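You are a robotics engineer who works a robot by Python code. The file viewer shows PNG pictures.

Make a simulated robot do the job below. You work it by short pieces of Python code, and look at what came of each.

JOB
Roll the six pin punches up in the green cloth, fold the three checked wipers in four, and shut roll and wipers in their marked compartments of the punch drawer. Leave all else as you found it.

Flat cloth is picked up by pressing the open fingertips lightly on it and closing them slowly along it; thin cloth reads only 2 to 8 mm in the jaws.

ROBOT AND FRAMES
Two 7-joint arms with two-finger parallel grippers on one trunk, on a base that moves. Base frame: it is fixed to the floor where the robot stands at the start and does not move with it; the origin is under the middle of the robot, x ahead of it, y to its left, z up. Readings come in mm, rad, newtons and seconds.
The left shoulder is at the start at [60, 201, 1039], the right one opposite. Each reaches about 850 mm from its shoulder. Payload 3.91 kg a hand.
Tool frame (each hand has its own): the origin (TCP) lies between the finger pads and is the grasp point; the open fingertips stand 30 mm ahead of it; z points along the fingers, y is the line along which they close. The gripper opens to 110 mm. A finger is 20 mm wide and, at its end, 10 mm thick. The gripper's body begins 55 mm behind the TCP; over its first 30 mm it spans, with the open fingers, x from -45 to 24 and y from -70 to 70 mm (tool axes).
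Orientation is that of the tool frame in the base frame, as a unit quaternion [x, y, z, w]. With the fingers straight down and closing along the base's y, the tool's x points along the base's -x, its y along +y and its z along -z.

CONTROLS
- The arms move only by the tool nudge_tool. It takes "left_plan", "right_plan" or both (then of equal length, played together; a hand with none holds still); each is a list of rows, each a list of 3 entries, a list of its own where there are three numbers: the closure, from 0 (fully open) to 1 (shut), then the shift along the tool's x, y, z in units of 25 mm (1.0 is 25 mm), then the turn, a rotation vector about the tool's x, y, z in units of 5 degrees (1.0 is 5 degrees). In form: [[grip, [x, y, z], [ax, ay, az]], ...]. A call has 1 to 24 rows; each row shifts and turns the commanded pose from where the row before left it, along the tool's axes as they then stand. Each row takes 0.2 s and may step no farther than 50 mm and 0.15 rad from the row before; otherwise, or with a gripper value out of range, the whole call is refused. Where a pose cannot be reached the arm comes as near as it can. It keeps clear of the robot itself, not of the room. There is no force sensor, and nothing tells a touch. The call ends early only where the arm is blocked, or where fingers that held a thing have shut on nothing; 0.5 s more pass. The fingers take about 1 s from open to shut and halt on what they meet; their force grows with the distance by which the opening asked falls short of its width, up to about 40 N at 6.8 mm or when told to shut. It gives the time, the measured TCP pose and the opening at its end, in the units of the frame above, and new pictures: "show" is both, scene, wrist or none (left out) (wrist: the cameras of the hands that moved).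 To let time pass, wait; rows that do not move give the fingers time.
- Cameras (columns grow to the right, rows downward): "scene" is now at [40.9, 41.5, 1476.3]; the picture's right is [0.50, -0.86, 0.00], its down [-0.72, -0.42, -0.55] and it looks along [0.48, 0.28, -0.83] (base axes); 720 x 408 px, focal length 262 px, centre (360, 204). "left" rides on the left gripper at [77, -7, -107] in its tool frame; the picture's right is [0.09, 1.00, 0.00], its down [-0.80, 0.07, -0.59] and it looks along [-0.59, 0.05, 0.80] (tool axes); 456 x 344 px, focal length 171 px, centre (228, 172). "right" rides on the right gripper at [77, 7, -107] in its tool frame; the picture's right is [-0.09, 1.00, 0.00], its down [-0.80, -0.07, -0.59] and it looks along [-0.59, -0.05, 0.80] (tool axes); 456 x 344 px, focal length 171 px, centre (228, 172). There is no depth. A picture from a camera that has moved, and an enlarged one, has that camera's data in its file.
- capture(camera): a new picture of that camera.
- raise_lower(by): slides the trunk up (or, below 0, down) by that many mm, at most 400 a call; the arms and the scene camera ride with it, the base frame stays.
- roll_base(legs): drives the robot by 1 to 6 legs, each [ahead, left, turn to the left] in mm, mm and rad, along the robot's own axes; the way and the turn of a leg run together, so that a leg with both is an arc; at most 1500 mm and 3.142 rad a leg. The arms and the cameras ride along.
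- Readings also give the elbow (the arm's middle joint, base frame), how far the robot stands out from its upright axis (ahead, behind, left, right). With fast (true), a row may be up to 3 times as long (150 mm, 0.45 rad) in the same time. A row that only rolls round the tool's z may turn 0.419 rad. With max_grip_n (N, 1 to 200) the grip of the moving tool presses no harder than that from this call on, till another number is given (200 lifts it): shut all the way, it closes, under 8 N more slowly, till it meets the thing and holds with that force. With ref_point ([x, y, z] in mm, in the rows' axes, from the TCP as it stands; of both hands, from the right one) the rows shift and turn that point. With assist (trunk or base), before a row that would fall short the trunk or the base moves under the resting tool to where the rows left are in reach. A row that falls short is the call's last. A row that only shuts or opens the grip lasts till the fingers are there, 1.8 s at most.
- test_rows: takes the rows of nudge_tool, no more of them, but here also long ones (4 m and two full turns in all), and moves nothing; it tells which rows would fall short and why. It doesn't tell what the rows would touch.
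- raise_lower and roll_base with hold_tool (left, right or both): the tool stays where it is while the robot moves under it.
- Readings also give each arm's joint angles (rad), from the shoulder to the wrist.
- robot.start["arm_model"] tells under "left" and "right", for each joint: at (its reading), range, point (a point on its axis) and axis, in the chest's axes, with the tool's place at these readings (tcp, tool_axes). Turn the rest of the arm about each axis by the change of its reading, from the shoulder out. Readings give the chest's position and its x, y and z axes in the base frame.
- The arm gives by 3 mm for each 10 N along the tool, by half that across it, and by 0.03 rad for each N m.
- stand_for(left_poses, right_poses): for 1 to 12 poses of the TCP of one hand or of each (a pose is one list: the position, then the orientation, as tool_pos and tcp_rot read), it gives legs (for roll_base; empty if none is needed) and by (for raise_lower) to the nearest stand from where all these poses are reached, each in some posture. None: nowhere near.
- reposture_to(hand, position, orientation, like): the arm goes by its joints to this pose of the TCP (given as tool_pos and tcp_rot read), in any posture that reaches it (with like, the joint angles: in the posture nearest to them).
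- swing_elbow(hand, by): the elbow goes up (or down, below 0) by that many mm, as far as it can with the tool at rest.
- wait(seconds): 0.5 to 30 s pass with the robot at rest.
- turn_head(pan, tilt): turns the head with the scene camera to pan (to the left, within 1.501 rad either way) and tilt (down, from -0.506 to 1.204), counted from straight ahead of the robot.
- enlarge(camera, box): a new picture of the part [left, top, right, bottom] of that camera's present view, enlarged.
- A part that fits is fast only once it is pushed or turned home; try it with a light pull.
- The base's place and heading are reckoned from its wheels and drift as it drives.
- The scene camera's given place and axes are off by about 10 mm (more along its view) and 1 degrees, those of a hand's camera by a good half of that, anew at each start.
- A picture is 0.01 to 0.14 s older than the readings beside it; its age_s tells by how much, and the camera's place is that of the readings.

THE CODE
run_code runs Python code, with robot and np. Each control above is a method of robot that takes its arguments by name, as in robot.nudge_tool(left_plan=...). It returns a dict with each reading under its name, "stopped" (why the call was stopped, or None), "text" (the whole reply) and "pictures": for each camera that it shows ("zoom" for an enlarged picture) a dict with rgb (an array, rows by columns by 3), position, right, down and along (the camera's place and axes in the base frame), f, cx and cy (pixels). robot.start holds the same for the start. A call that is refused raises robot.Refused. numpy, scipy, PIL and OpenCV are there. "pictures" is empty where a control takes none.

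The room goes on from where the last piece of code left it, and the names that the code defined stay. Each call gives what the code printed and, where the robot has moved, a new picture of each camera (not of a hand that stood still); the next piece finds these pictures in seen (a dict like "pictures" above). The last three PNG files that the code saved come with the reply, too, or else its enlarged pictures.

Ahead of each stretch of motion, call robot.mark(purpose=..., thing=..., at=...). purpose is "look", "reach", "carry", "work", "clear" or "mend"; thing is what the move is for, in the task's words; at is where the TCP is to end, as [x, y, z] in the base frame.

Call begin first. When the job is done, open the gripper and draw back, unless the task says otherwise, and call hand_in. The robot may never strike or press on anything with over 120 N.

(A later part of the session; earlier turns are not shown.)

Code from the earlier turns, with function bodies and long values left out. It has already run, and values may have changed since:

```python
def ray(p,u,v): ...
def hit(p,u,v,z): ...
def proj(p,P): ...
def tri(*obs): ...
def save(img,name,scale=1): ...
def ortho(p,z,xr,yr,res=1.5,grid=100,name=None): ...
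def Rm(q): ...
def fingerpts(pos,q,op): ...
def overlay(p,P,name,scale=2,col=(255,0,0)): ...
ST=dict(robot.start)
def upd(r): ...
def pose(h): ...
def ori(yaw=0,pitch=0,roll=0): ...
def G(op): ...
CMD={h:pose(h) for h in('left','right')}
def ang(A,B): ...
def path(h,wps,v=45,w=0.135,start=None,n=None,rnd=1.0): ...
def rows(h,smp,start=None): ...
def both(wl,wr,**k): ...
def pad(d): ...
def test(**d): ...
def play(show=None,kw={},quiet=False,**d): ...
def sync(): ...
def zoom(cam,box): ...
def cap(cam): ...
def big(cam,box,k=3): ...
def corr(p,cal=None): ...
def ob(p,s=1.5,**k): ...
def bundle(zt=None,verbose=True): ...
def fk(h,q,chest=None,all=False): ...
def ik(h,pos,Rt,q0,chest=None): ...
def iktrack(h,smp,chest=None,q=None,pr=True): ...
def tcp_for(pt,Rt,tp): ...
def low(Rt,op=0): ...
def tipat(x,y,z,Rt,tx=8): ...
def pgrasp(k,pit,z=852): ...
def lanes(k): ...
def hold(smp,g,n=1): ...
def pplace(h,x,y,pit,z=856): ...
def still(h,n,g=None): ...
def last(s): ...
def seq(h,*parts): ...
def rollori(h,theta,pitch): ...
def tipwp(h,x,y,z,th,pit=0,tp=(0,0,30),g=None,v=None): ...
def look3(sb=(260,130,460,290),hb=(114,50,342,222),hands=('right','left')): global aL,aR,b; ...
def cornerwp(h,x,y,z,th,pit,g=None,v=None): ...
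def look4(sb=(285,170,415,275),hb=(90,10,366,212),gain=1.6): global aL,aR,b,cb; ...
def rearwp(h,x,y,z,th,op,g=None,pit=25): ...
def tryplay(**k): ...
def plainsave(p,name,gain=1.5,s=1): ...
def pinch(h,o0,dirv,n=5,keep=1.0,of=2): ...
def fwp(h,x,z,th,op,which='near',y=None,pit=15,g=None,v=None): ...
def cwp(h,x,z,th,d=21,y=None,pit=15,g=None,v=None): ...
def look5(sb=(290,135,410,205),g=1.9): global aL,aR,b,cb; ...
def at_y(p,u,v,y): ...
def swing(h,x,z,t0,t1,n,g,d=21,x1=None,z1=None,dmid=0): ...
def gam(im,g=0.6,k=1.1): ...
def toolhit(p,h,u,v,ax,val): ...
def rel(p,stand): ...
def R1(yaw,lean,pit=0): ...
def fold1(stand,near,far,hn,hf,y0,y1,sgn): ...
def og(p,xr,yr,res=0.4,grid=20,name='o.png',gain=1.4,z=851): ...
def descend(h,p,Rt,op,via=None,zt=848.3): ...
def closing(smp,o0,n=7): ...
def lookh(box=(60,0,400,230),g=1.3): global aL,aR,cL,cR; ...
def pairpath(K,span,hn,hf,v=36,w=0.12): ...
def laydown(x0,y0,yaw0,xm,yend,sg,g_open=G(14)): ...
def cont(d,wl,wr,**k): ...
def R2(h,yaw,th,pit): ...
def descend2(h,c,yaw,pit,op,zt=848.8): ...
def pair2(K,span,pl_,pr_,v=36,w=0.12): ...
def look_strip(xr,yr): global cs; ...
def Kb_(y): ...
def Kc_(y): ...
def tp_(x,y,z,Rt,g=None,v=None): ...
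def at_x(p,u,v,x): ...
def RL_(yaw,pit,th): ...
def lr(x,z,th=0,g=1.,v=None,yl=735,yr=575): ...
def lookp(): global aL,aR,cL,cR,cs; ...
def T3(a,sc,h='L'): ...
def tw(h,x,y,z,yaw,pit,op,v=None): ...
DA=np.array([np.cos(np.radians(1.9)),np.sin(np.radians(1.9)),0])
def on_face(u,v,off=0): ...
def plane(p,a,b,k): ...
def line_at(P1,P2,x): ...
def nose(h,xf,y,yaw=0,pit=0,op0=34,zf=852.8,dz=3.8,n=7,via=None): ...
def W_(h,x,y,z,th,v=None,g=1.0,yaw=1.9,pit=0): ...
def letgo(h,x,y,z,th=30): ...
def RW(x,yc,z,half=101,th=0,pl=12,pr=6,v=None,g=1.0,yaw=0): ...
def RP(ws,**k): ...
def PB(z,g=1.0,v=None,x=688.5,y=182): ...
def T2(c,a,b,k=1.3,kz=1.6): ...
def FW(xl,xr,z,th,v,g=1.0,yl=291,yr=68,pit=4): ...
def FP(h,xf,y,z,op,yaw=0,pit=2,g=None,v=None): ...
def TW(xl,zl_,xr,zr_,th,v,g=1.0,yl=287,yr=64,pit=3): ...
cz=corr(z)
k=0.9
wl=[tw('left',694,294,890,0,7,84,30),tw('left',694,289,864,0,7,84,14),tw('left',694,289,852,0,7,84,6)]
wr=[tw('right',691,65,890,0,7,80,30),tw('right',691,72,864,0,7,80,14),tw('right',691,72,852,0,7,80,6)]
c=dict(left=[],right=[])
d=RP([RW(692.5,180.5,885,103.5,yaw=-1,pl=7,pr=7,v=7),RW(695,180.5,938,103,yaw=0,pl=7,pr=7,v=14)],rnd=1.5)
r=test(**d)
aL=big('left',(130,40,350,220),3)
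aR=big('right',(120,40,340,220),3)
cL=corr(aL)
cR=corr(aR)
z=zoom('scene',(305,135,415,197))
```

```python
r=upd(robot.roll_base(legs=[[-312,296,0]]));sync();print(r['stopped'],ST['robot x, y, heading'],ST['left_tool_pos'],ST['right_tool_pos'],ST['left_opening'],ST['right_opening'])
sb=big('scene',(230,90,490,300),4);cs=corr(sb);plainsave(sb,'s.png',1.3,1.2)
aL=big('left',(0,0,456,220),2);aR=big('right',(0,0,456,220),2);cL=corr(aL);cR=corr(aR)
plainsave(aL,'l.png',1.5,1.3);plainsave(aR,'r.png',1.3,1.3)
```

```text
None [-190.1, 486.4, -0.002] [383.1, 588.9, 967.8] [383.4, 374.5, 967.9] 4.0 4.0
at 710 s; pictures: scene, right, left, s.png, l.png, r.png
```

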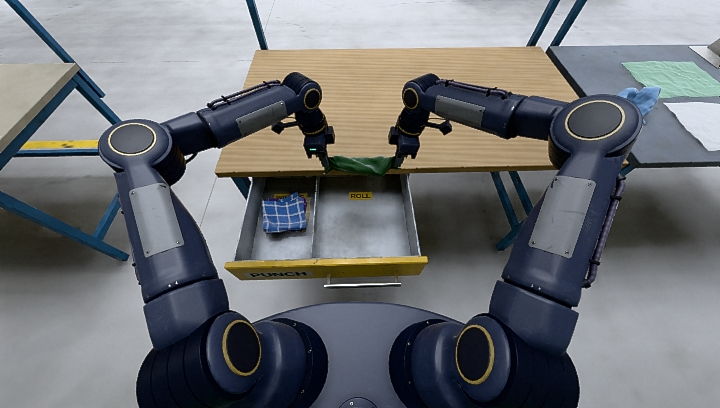

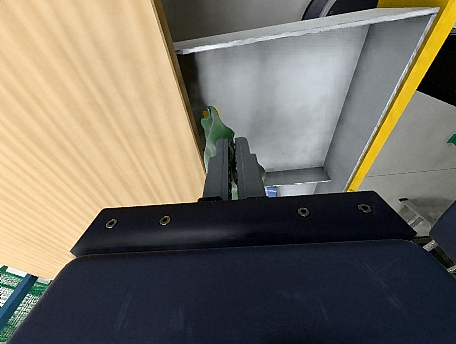

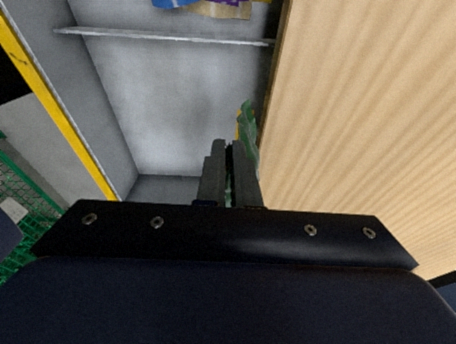

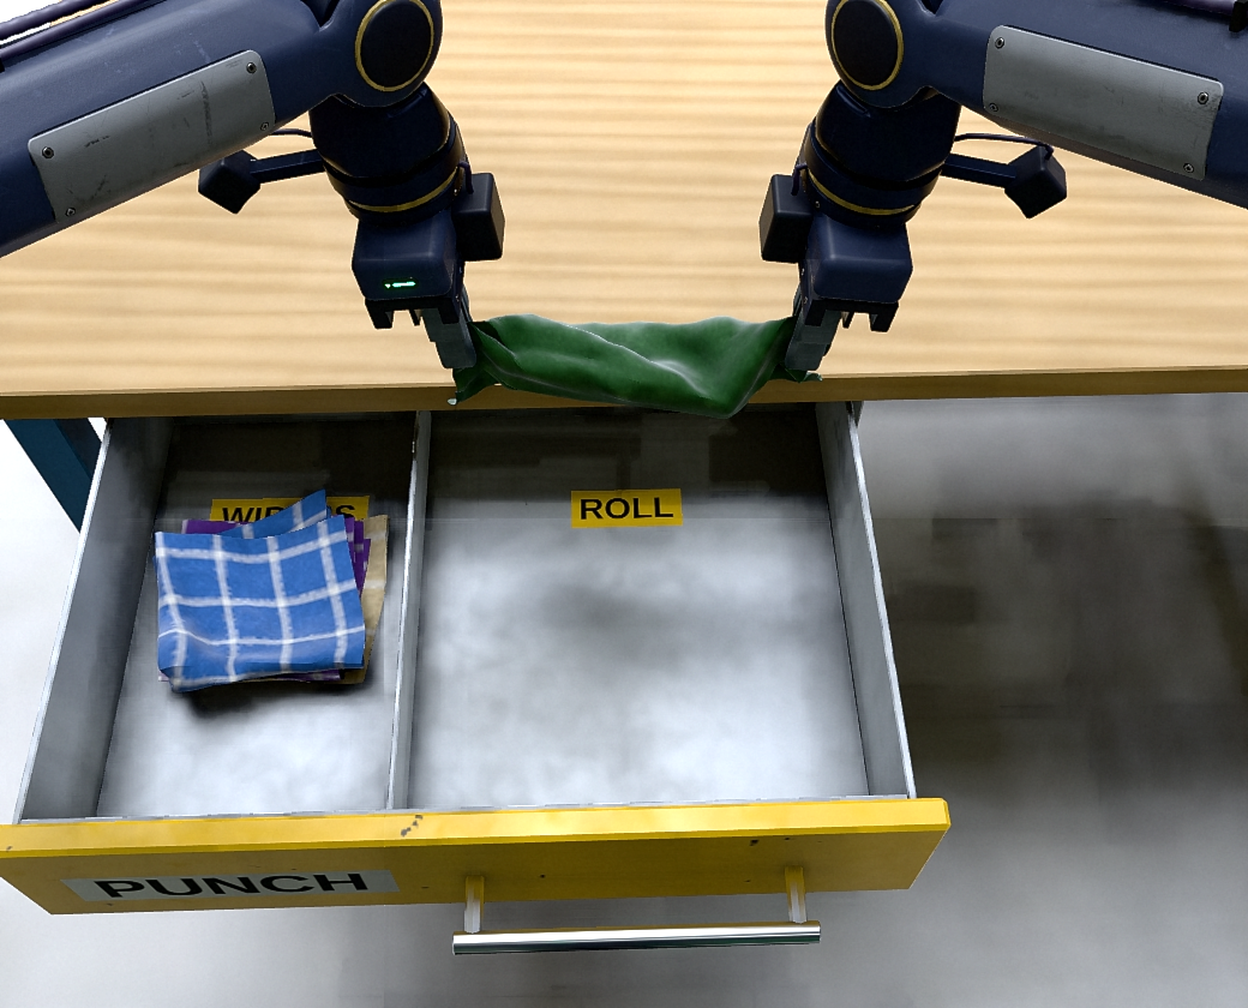

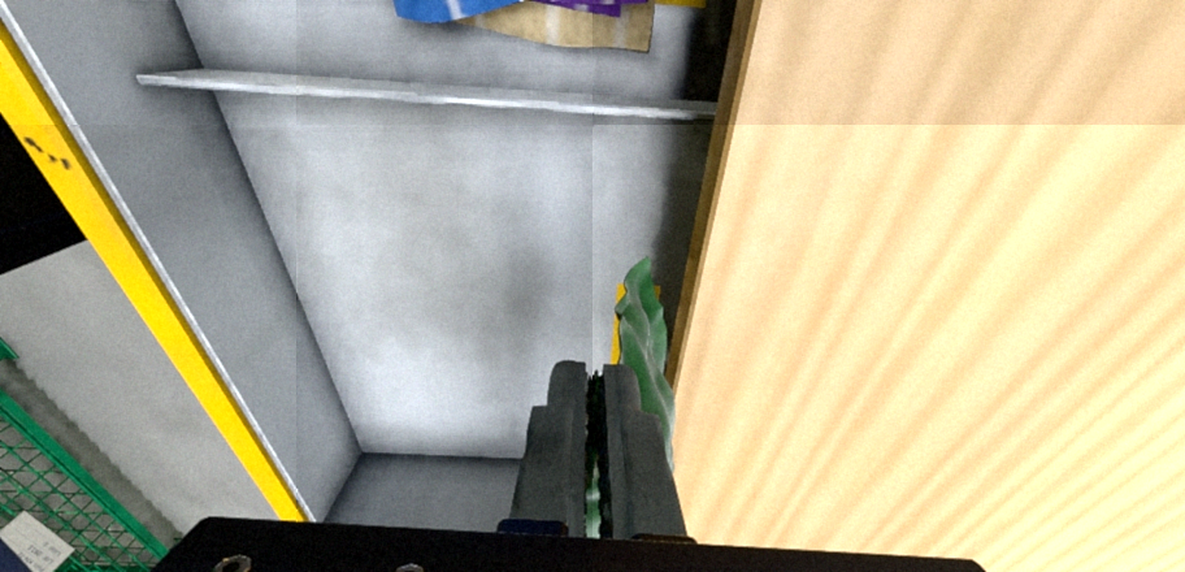

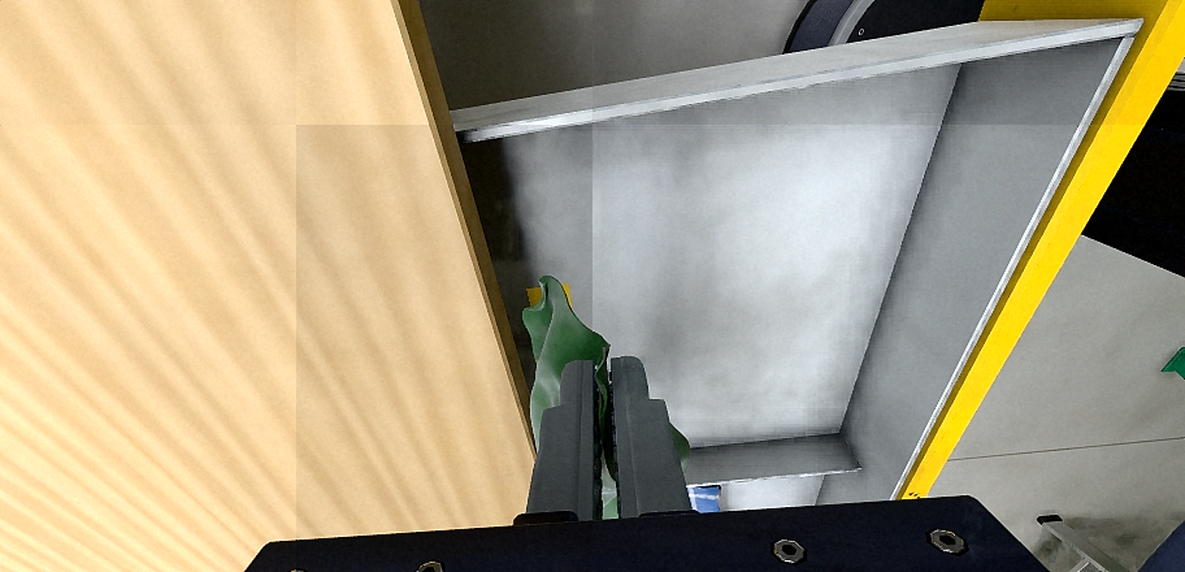

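```python
def T3(*obs):
    X,e=tri(*[(c,u/k,v/k) for c,(u,v),k in obs]);return np.round(X,1).tolist(),e
print('front-left floor corner',T3((cL,(215,91),1.3),(cR,(840,432),1.3)))
print('div top front',T3((cL,(138,79),1.3),(cR,(860,468),1.3)))
print('front-right floor corner',hit(cL,360/1.3,452/1.3,711),hit(cR,960/1.3,65/1.3,711))
print('right wall top front',T3((cR,(1122,38),1.3),(cs,(908,797),1.2)),'right wall top inner',hit(cR,470/1.3,141/1.3,806),hit(cR,1122/1.3,38/1.3,806))
print('label',T3((cs,(682,526),1.2),(cR,(567,285),1.3)),T3((cs,(572,529),1.2),(cL,(618,285),1.3)))
print('bench edge',hit(cL,757/1.3,5/1.3,850),hit(cR,392/1.3,5/1.3,850),hit(cs,900/1.2,372/1.2,850))
print('tail L',T3((cs,(450,402),1.2),(cL,(647,258),1.3)),'tail R',T3((cs,(822,378),1.2),(cR,(548,276),1.3)))
print('bundle low',T3((cs,(728,414),1.2),(cR,(688,450),1.3)))
print('bar',hit(cs,454/1.2,943/1.2,752),hit(cs,820/1.2,932/1.2,752),'front top',hit(cs,947/1.2,800/1.2,816),hit(cs,400/1.2,812/1.2,816))
```

```text
front-left floor corner ([146.7, 625.6, 712.7], [0.4, 0.4])
div top front ([142.4, 633.5, 759.5], [1.2, 1.2])
front-right floor corner [151.9 319.2 711. ] [157.4 327.8 711. ]
right wall top front ([150.3, 314.0, 804.6], [1.3, 1.3]) right wall top inner [441.6 324.  806. ] [152.1 315.1 806. ]
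label ([412.3, 440.7, 703.1], [2.2, 2.2]) ([407.2, 524.6, 703.8], [0.8, 0.8])
bench edge [429.6 682.2 850. ] [446.9 278.1 850. ] [443.9 293.  850. ]
tail L ([405.5, 602.4, 861.6], [0.0, 0.0]) tail R ([403.4, 357.2, 892.6], [1.0, 1.0])
bundle low ([350.4, 424.0, 924.2], [2.9, 2.9])
bar [ 75.4 586.7 752. ] [ 83.2 363.9 752. ] front top [143.9 292.5 816. ] [134.6 616.  816. ]
at 710 s; pictures: none, as the robot has not moved
```

```python
kw_=dict(pl=6,pr=4,yaw=2)
d=RP([RW(300,477,895,103,th=-10,v=25,**kw_),RW(205,474,830,103,th=-24,v=22,**kw_),RW(192,473,794,103,th=-26,v=12,**kw_),RW(235,474,776,103,th=-26,v=13,**kw_),RW(270,475,758,103,th=-22,v=12,**kw_)],rnd=2)
r=test(**d)
if 'every row' in r['text']: play(**d)
aL=big('left',(130,40,350,220),3);aR=big('right',(120,40,340,220),3);cL=corr(aL);cR=corr(aR)
save((np.hstack([aL['rgb']*1.7,aR['rgb']*1.5])).clip(0,255),'a.png',1.1)
z=zoom('scene',(300,195,430,268)); plainsave(z,'z.png',1.5,1.6)
```

```text
21 rows; every row is in reach
left t 714.9 at [277.7 581.4 785.6] err [ 0.2 -0.1 -0.1] ang 0.2 open 3.8
right t 714.9 at [285.1 370.9 785.5] err [ 0.2  0.5 -0.2] ang 0.3 open 4.0
at 715 s; pictures: scene, right, left, a.png, z.png
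```

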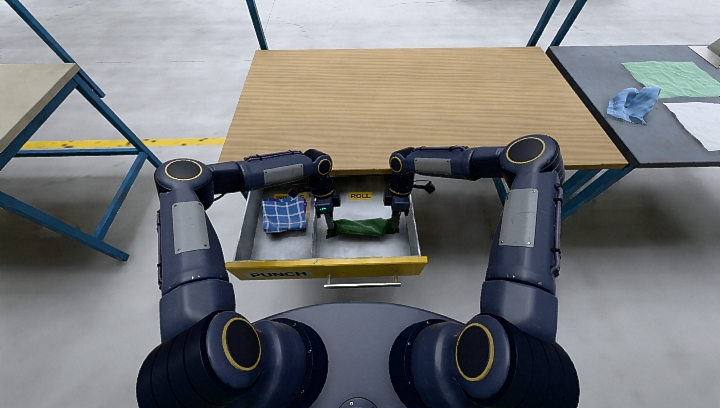

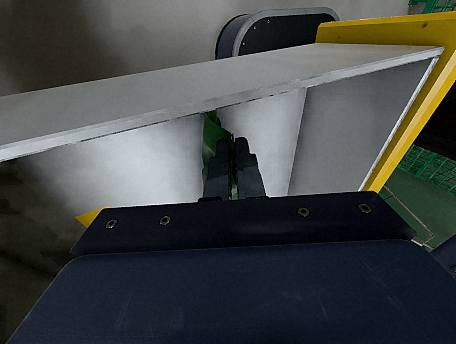

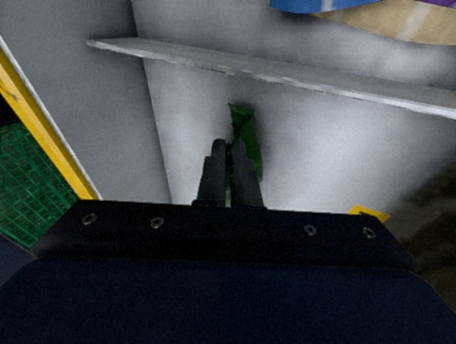

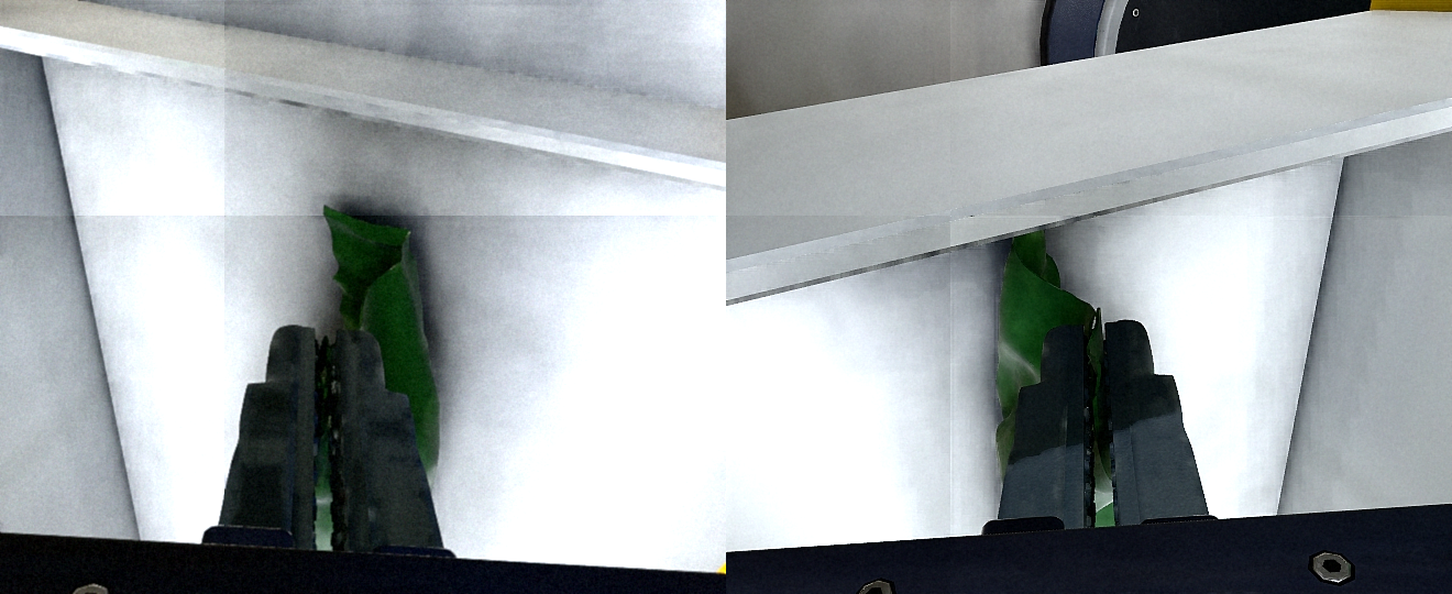

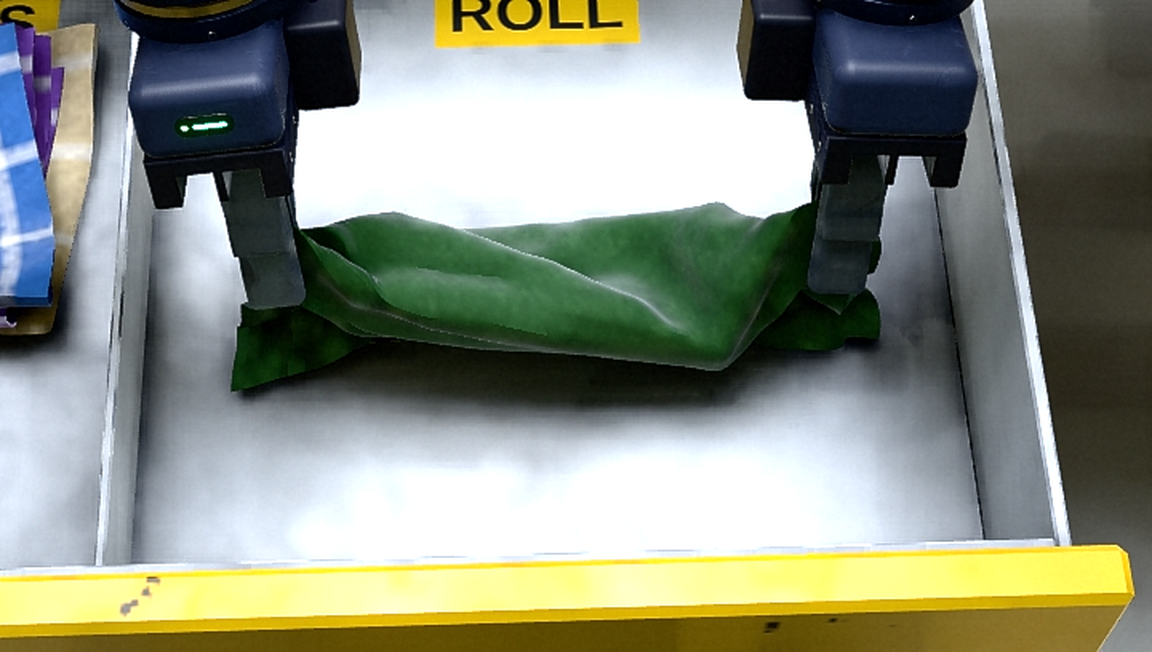

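```python
d=RP([RW(305,476,744,103,th=-18,v=10,**kw_),RW(335,477,735,103,th=-8,v=9,**kw_)],rnd=1.5)
r=test(**d)
if 'every row' in r['text']: play(**d)
aL=big('left',(130,40,350,220),3);aR=big('right',(120,40,340,220),3);cL=corr(aL);cR=corr(aR)
save(255*(np.hstack([aL['rgb'],aR['rgb']])/255.)**0.55,'a.png',1.1)
z=zoom('scene',(305,190,425,258)); save(255*(z['rgb']/255.)**0.6,'z.png',1.6)
```

```text
8 rows; every row is in reach
left t 716.9 at [335.6 583.5 765.2] err [0.2 0.3 0.7] ang 0.2 open 3.8
right t 716.9 at [343.3 372.3 765.7] err [0.5 0.2 1.1] ang 0.1 open 4.0
at 717 s; pictures: scene, right, left, a.png, z.png
```

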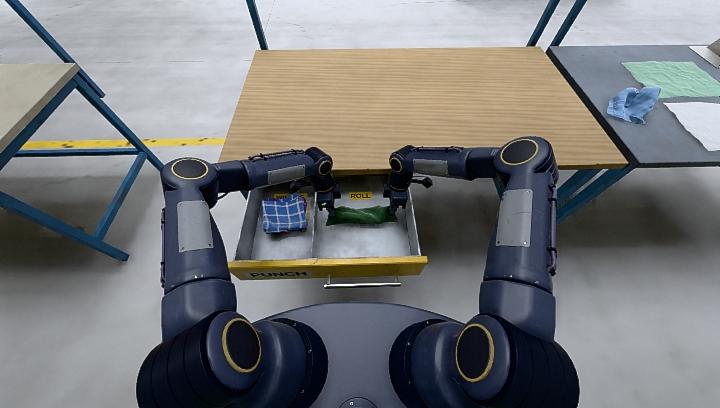

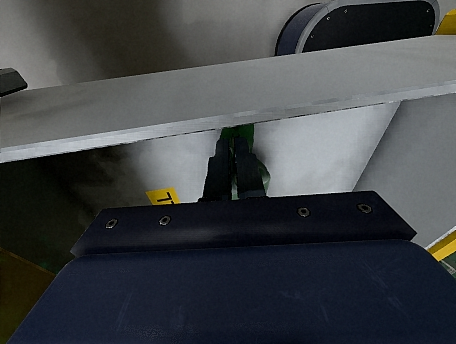

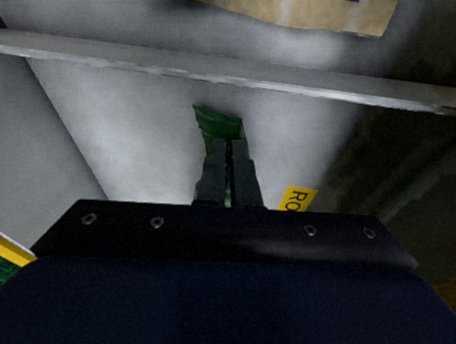

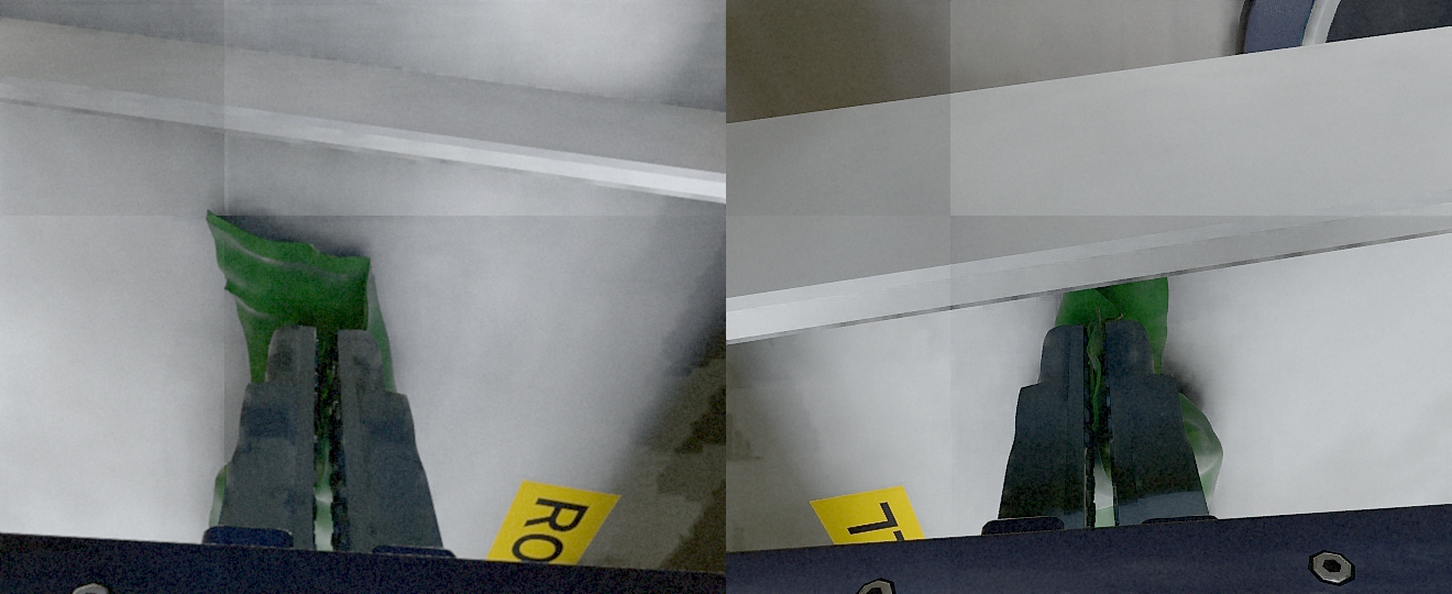

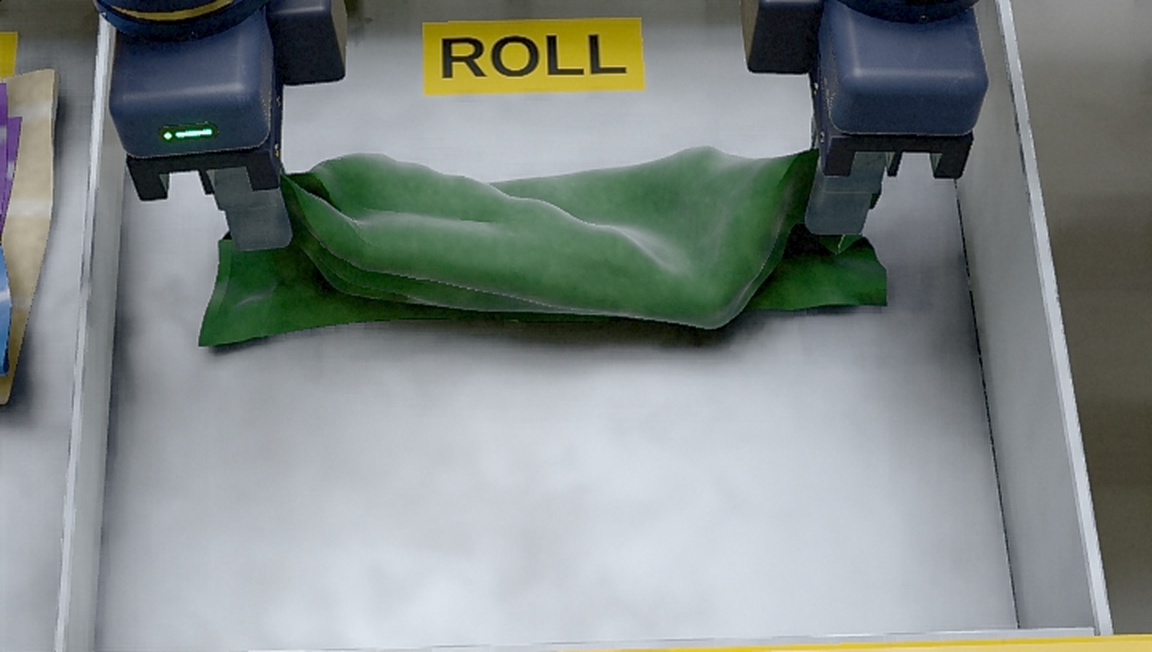

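```python
d=RP([RW(337,477,728,103,th=2,v=5,**kw_),RW(334,477,723,103,th=12,v=4,**kw_)],rnd=1)
r=test(**d)
if 'every row' in r['text']:
    play(**d)
    robot.mark(purpose='clear',thing='roll of pin punches',at=[320,590,880])
    d={h:still(h,2,G(26)) for h in('left','right')}
    d=cont(d,*[[w] for w in RW(332,477,730,106,th=10,v=5,g=G(44),**kw_)])
    d=cont(d,*[[w] for w in RW(326,477,775,110,th=8,v=14,g=G(44),**kw_)])
    d=cont(d,*[[w] for w in RW(318,477,850,116,th=8,v=30,g=G(44),**kw_)])
    r=test(**d)
    if 'every row' in r['text']: tryplay(**d)
aL=big('left',(130,40,350,220),4);aR=big('right',(120,40,340,220),4);cL=corr(aL);cR=corr(aR)
save(255*(np.hstack([aL['rgb'],aR['rgb']])/255.)**0.6,'a.png',0.9)
z=zoom('scene',(305,185,425,253)); save(255*(z['rgb']/255.)**0.6,'z.png',1.6)
```

```text
5 rows; every row is in reach
left t 718.5 at [323.6 582.8 753.6] err [-0.5 -0.1  1.4] ang 0.3 open 3.8
right t 718.5 at [331.7 372.1 753.7] err [0.3 0.3 1.4] ang 0.3 open 4.0
14 rows; every row is in reach
left t 722.6 at [310.2 595.9 879.9] err [ 0.5 -0.   0.4] ang 0.2 open 43.8
right t 722.6 at [317.7 358.5 879.9] err [-0.3 -0.3  0.3] ang 0.2 open 44.0
at 723 s; pictures: scene, right, left, a.png, z.png
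```

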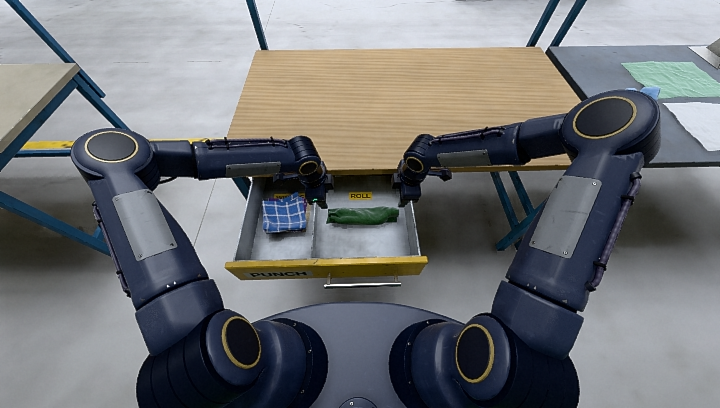

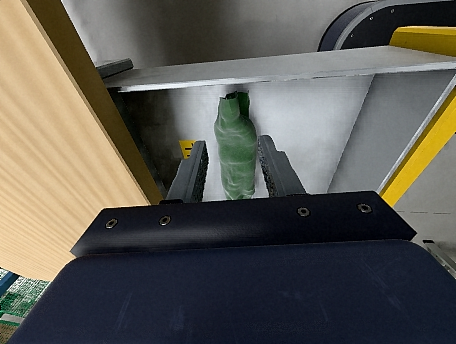

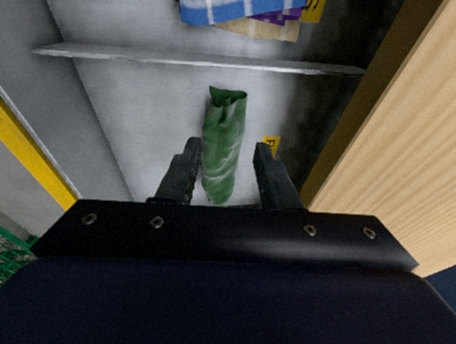

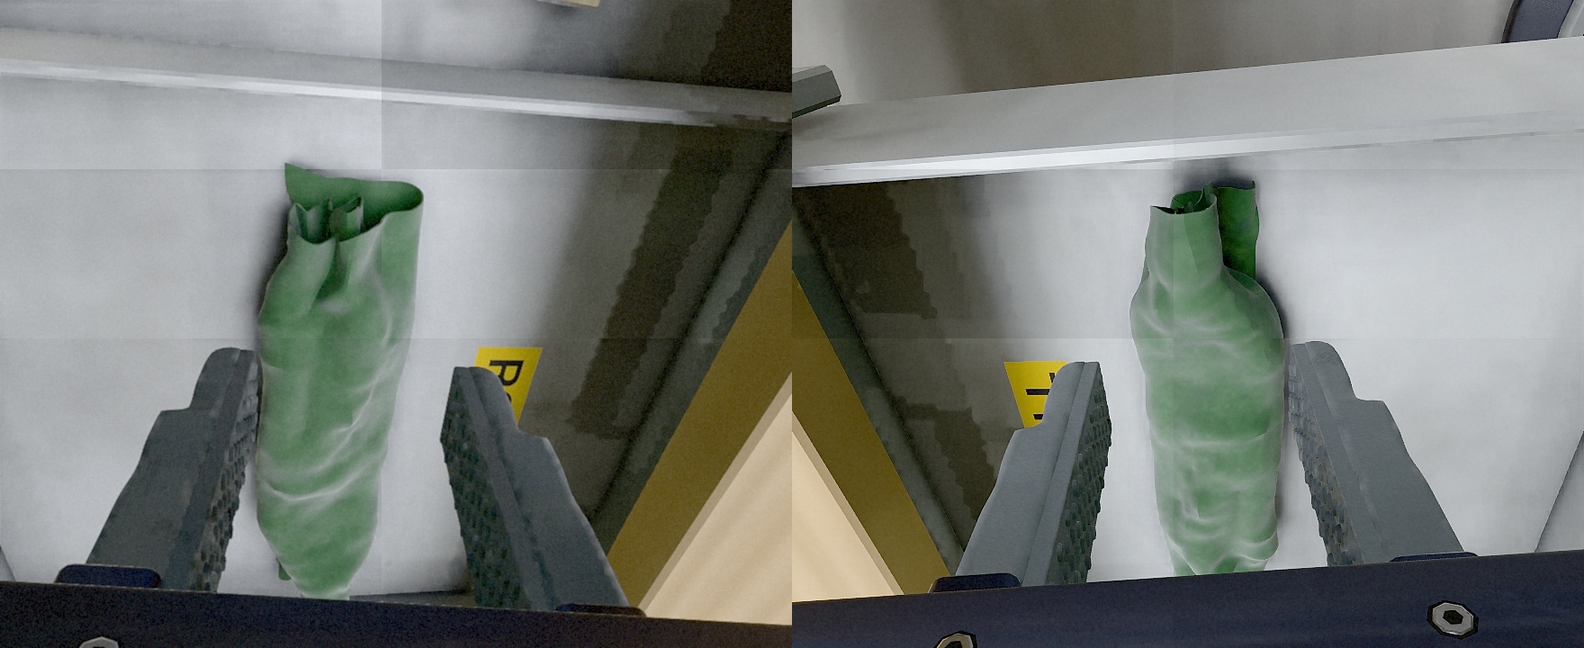

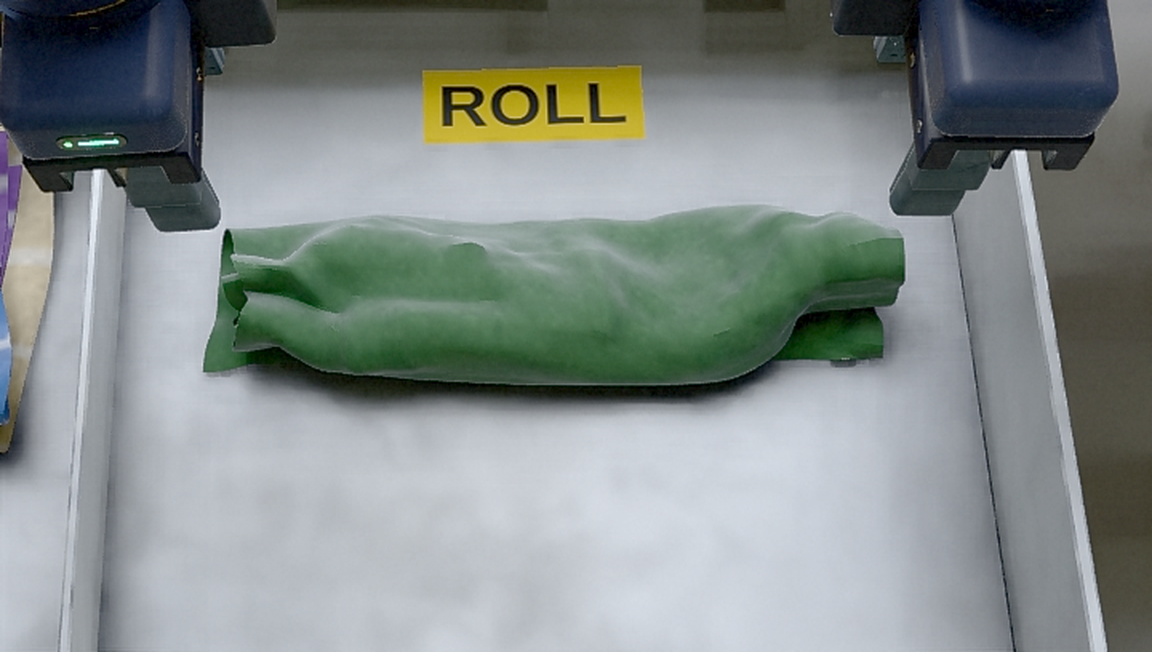

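```python
Bl=np.array([75.4,586.7,752]);Br=np.array([83.2,363.9,752]);barO=Br+(Bl-Br)*(490-363.9)/(586.7-363.9)
def HP(s,th,up=0,g=1.0,v=None):
    Rt=R2('left',1.9,th,0);w=(barO+DA*s-Rt[:,2]*7+[0,0,up],Rt,g);return w+((v,) if v else ())
for th in(4,8,14):
    d=both([tp_(190,540,870,R2('left',1.9,4,0),G(34),35),HP(4,4,100,G(34),30),HP(0,th,0,G(34),14)],[tp_(270,190,930,R2('right',0,8,6),G(60),35)])
    print(th,end=' ');r=test(**d)
d=both([tp_(190,540,870,R2('left',1.9,4,0),G(34),35),HP(4,4,95,G(34),30)],[tp_(270,190,930,R2('right',0,8,6),G(60),35)])
r=test(**d)
robot.mark(purpose='reach',thing='punch drawer handle',at=HP(0,8)[0].tolist())
if 'every row' in r['text']: play(**d)
lb=big('left',(110,20,380,230),3);cl=corr(lb);plainsave(lb,'l.png',1.6,1.2)
print(proj(cl,[Br,barO,barO+[0,40,0]])*1.2)
z=zoom('scene',(240,175,430,283)); plainsave(z,'z.png',1.3,1.6)
```

```text
4 17 rows; every row is in reach
8 17 rows; every row is in reach
14 17 rows; left hand would fall short: row 16, 17 (row 16: the arm would meet the robot's body; short by 7.0 mm and 0.017 rad; the last pose is in reach with the trunk moved by -150.0 mm; with assist the robot looks for a place from which the rows are in reach)
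10 rows; every row is in reach
left t 725.6 at [ 82.8 489.7 854. ] err [ 0.5 -0.4  0. ] ang 0.3 open 34.2
right t 725.6 at [265.8 187.3 958.8] err [-0.   0.4 -0.7] ang 0.2 open 60.0
[[373.5 636.8]
 [388.2 360.7]
 [400.2 226.2]]
at 726 s; pictures: scene, right, left, l.png, z.png
```

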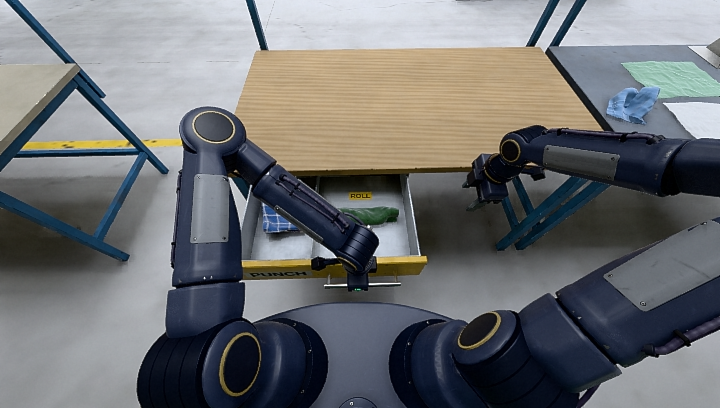

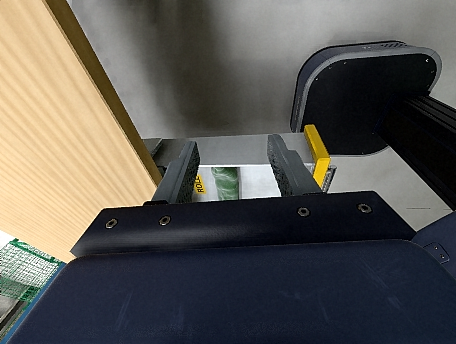

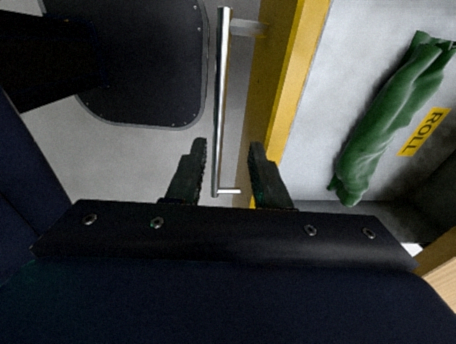

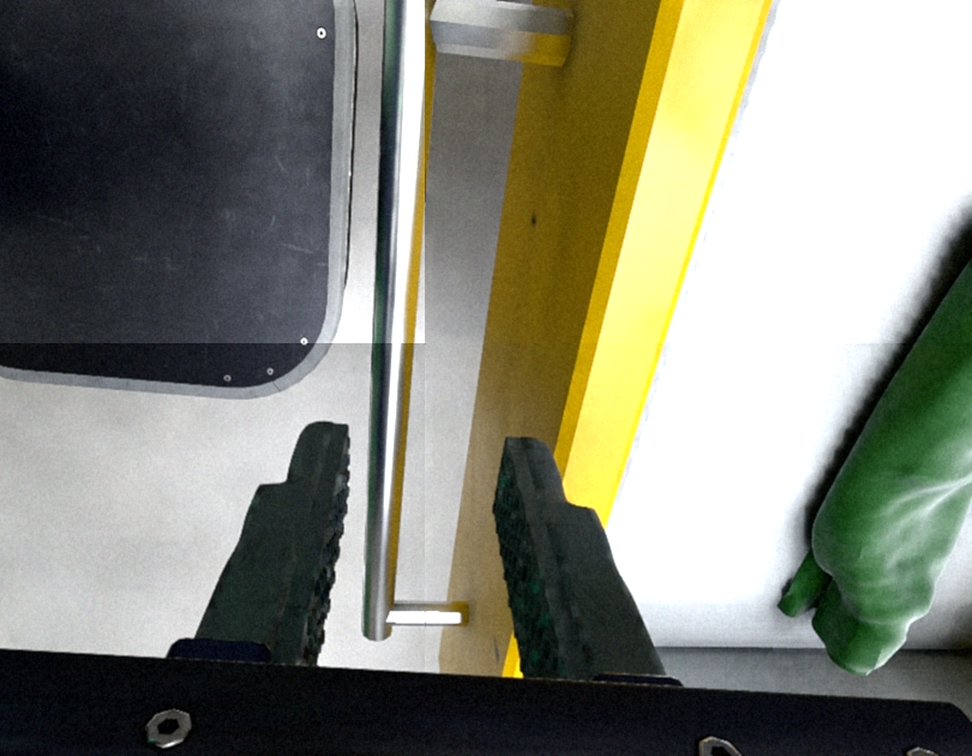

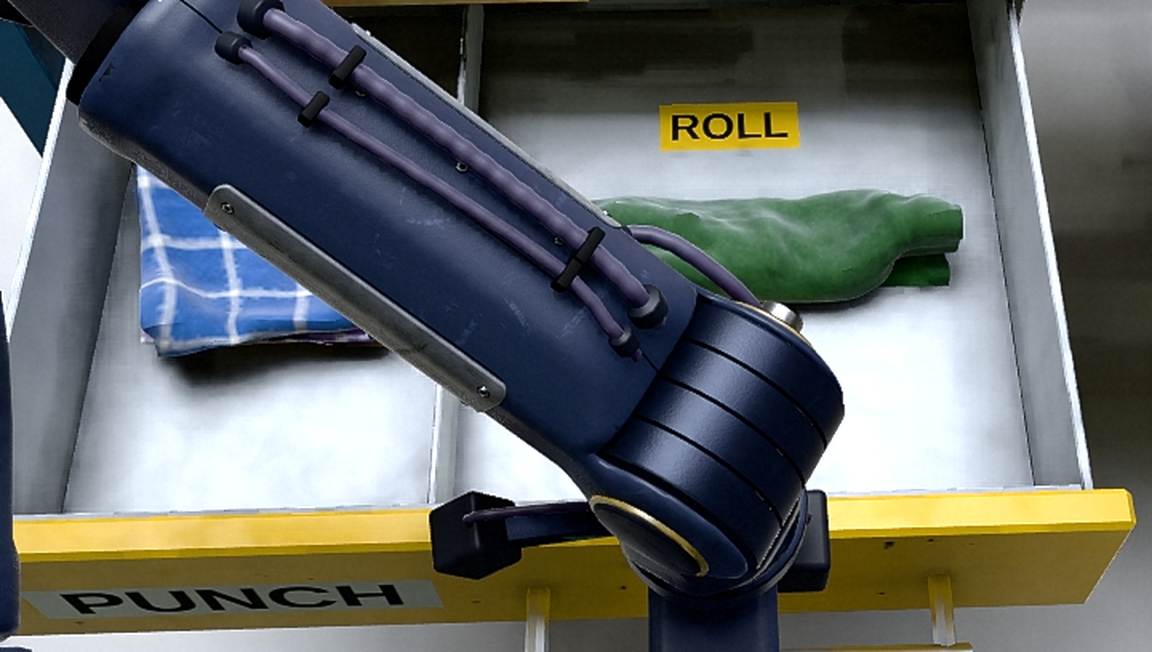

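```python
barO=barO+[1.2,0,0]
def HP(s,th,up=0,g=1.0,v=None):
    Rt=R2('left',1.9,th,0);w=(barO+DA*s-Rt[:,2]*11+[0,0,up],Rt,g);return w+((v,) if v else ())
d=hold(path('left',[HP(1,6,35,G(32),22),HP(0,8,0,G(32),10)]),1.0,1)
d2=path('left',[HP(20,11,v=8),HP(150,30,v=18),HP(230,38,v=18),HP(285,38,v=14),HP(306,38,v=7)],start=d[-1],rnd=2,w=0.06)
r=test(left=d+d2)
if 'every row' in r['text']:
    play(left=d)
    assert 11<ST['left_opening']<16
    robot.mark(purpose='work',thing='punch drawer (shut it)',at=HP(319,38)[0].tolist())
    n=len(d2)//2
    play(left=d2[:n])
    z=zoom('scene',(240,160,430,268)); plainsave(z,'z2.png',1.5,1.4)
    assert np.linalg.norm(pose('left')[0]-CMD['left'][0])<6
    play(left=d2[n:])
z=zoom('scene',(220,140,430,259)); plainsave(z,'z.png',1.3,1.6)
```

```text
32 rows; every row is in reach
left t 728.2 at [ 77.8 489.8 762.5] err [-0.7 -0.1 -0.4] ang 0.3 open 13.8
left t 730.8 at [229.3 495.1 760.7] err [-2.8  0.1 -0.7] ang 1.2 open 13.8
left t 733.6 at [376.1 500.3 759.4] err [-2.9  0.4 -1.3] ang 0.9 open 13.8
at 734 s; pictures: scene, left, z2.png, z.png
```

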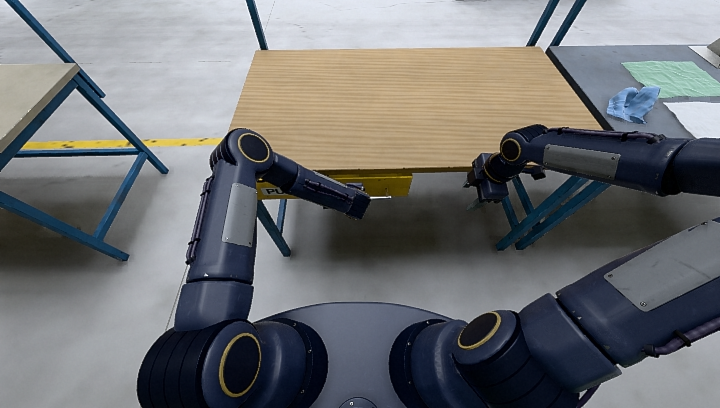

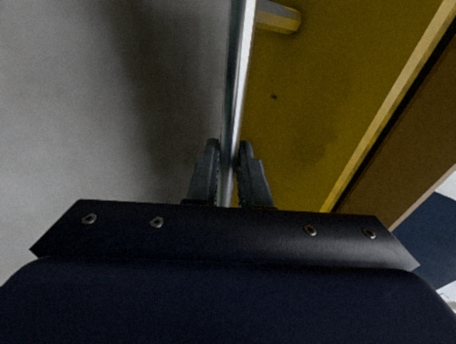

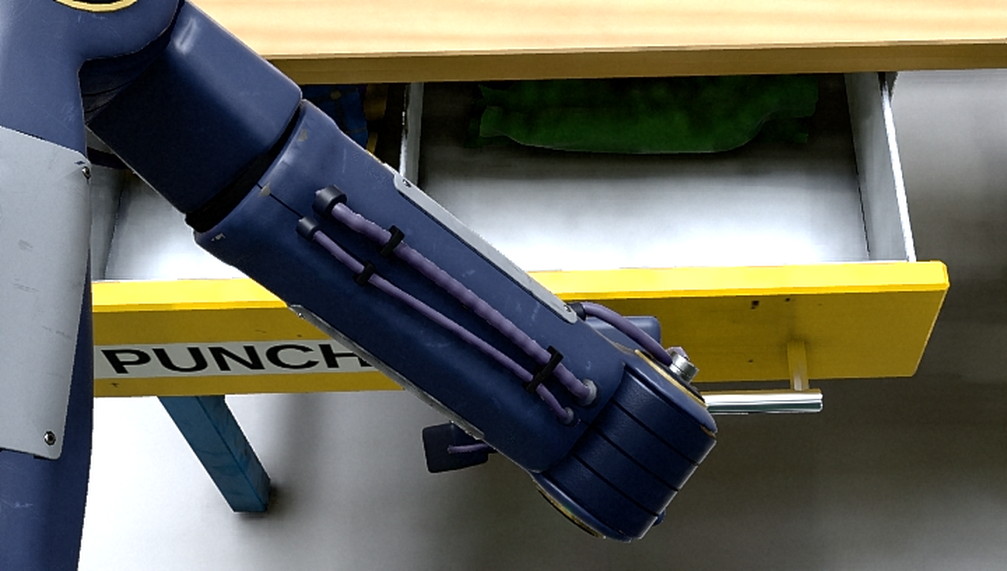

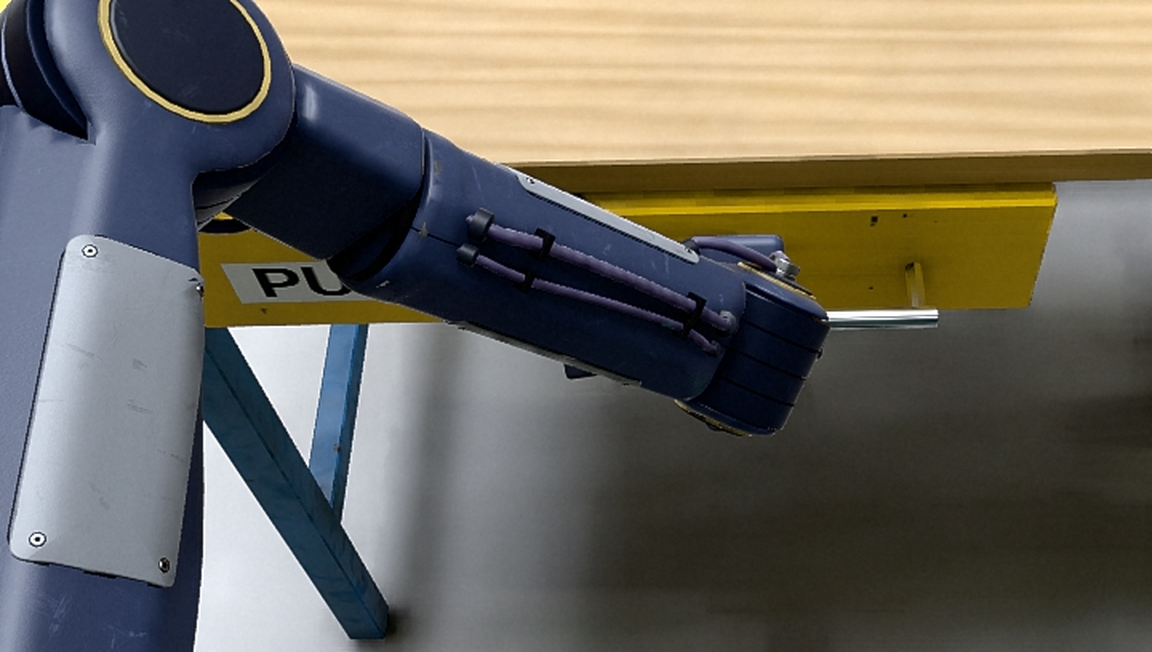

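```python
for s in(321,325,329):
    play(left=path('left',[HP(s,38,v=5)]))
    e=(CMD['left'][0]-pose('left')[0])@DA;print(s,'lag %.1f'%e,'travel %.1f'%(s-e))
    if e>5.0: break
z=zoom('scene',(300,155,430,229)); plainsave(z,'z.png',1.5,1.6)
l=cap('left');plainsave(l,'l.png',1.6,2)
```

```text
left t 734.9 at [391.6 500.8 759.3] err [-2.4  0.4 -1.4] ang 0.6 open 13.8
321 lag 2.4 travel 318.6
left t 735.5 at [391.7 500.8 759.3] err [-6.3  0.2 -1.4] ang 0.6 open 13.8
325 lag 6.3 travel 318.7
at 736 s; pictures: scene, left, z.png, l.png
```

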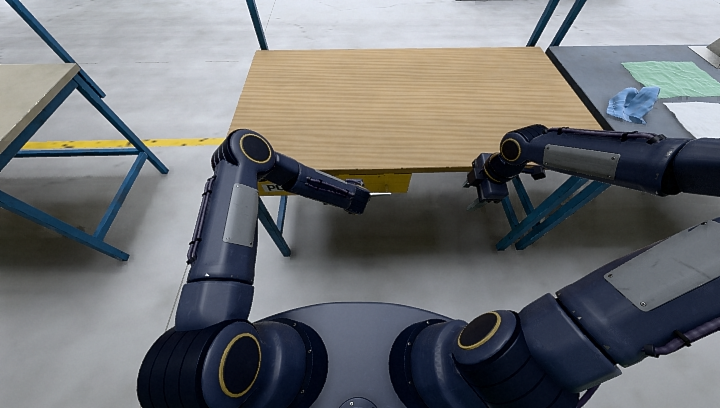

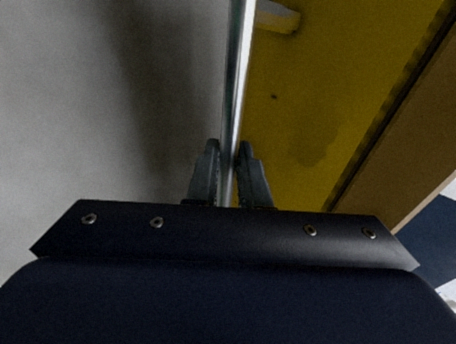

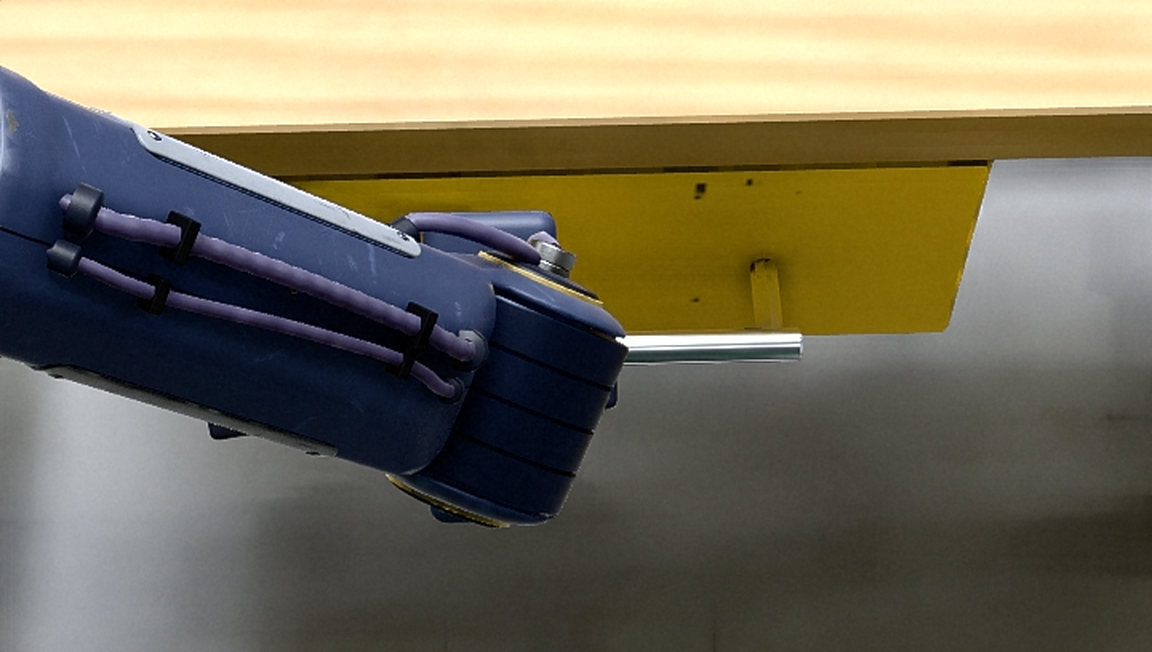

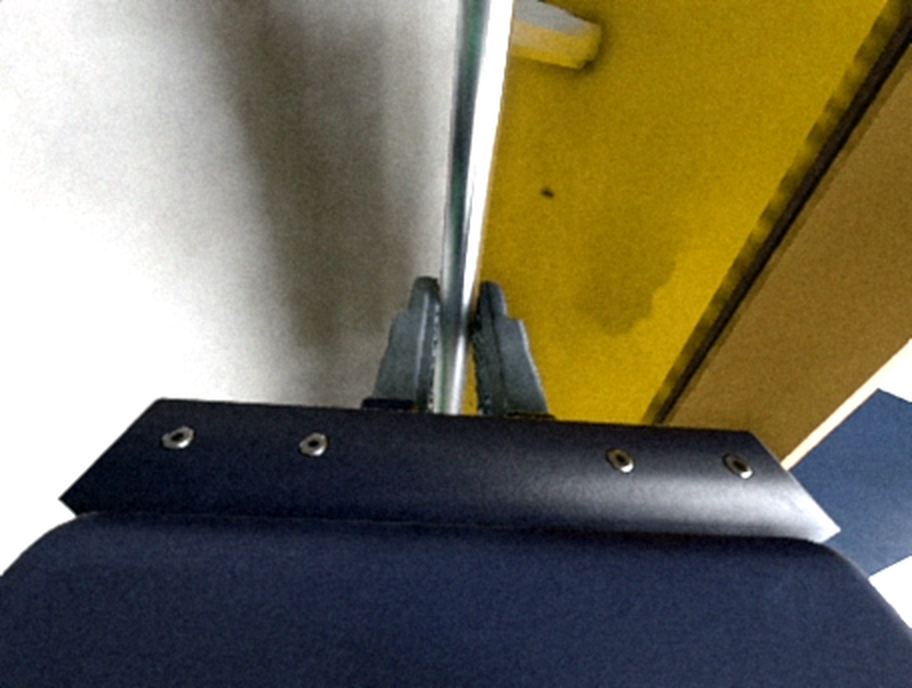

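```python
p,Rt,_=HP(319.5,38)
d=[(p,Rt,G(32))]*3
d+=path('left',[(p-Rt[:,2]*55,Rt,G(32),20),(p-Rt[:,2]*110+[0,30,10],Rt,G(60),35),((255,700,930),R2('left',0,14,4),0.0,45)],start=d[-1])
dr=still('right',len(d)-4)+still('right',4,0.0)
robot.mark(purpose='clear',thing='punch drawer',at=[255,700,930])
r=test(left=d,right=dr)
if 'every row' in r['text']: tryplay(left=d,right=dr)
sb=big('scene',(140,30,720,330),2);cs=corr(sb);plainsave(sb,'s.png',1.25,1.2)
z=zoom('scene',(235,140,435,253)); plainsave(z,'z.png',1.5,1.6)
r_=cap('right');l=cap('left');save((np.hstack([l['rgb']*1.4,r_['rgb']*1.3])).clip(0,255),'a.png',1.6)
```

```text
14 rows; every row is in reach
left t 738.9 at [255.3 699.6 930.7] err [ 0.3 -0.4  0.7] ang 0.1 open 110.0
right t 738.9 at [266.1 187.3 958.7] err [ 0.3  0.4 -0.8] ang 0.2 open 110.0
at 739 s; pictures: scene, right, left, s.png, z.png, a.png
```

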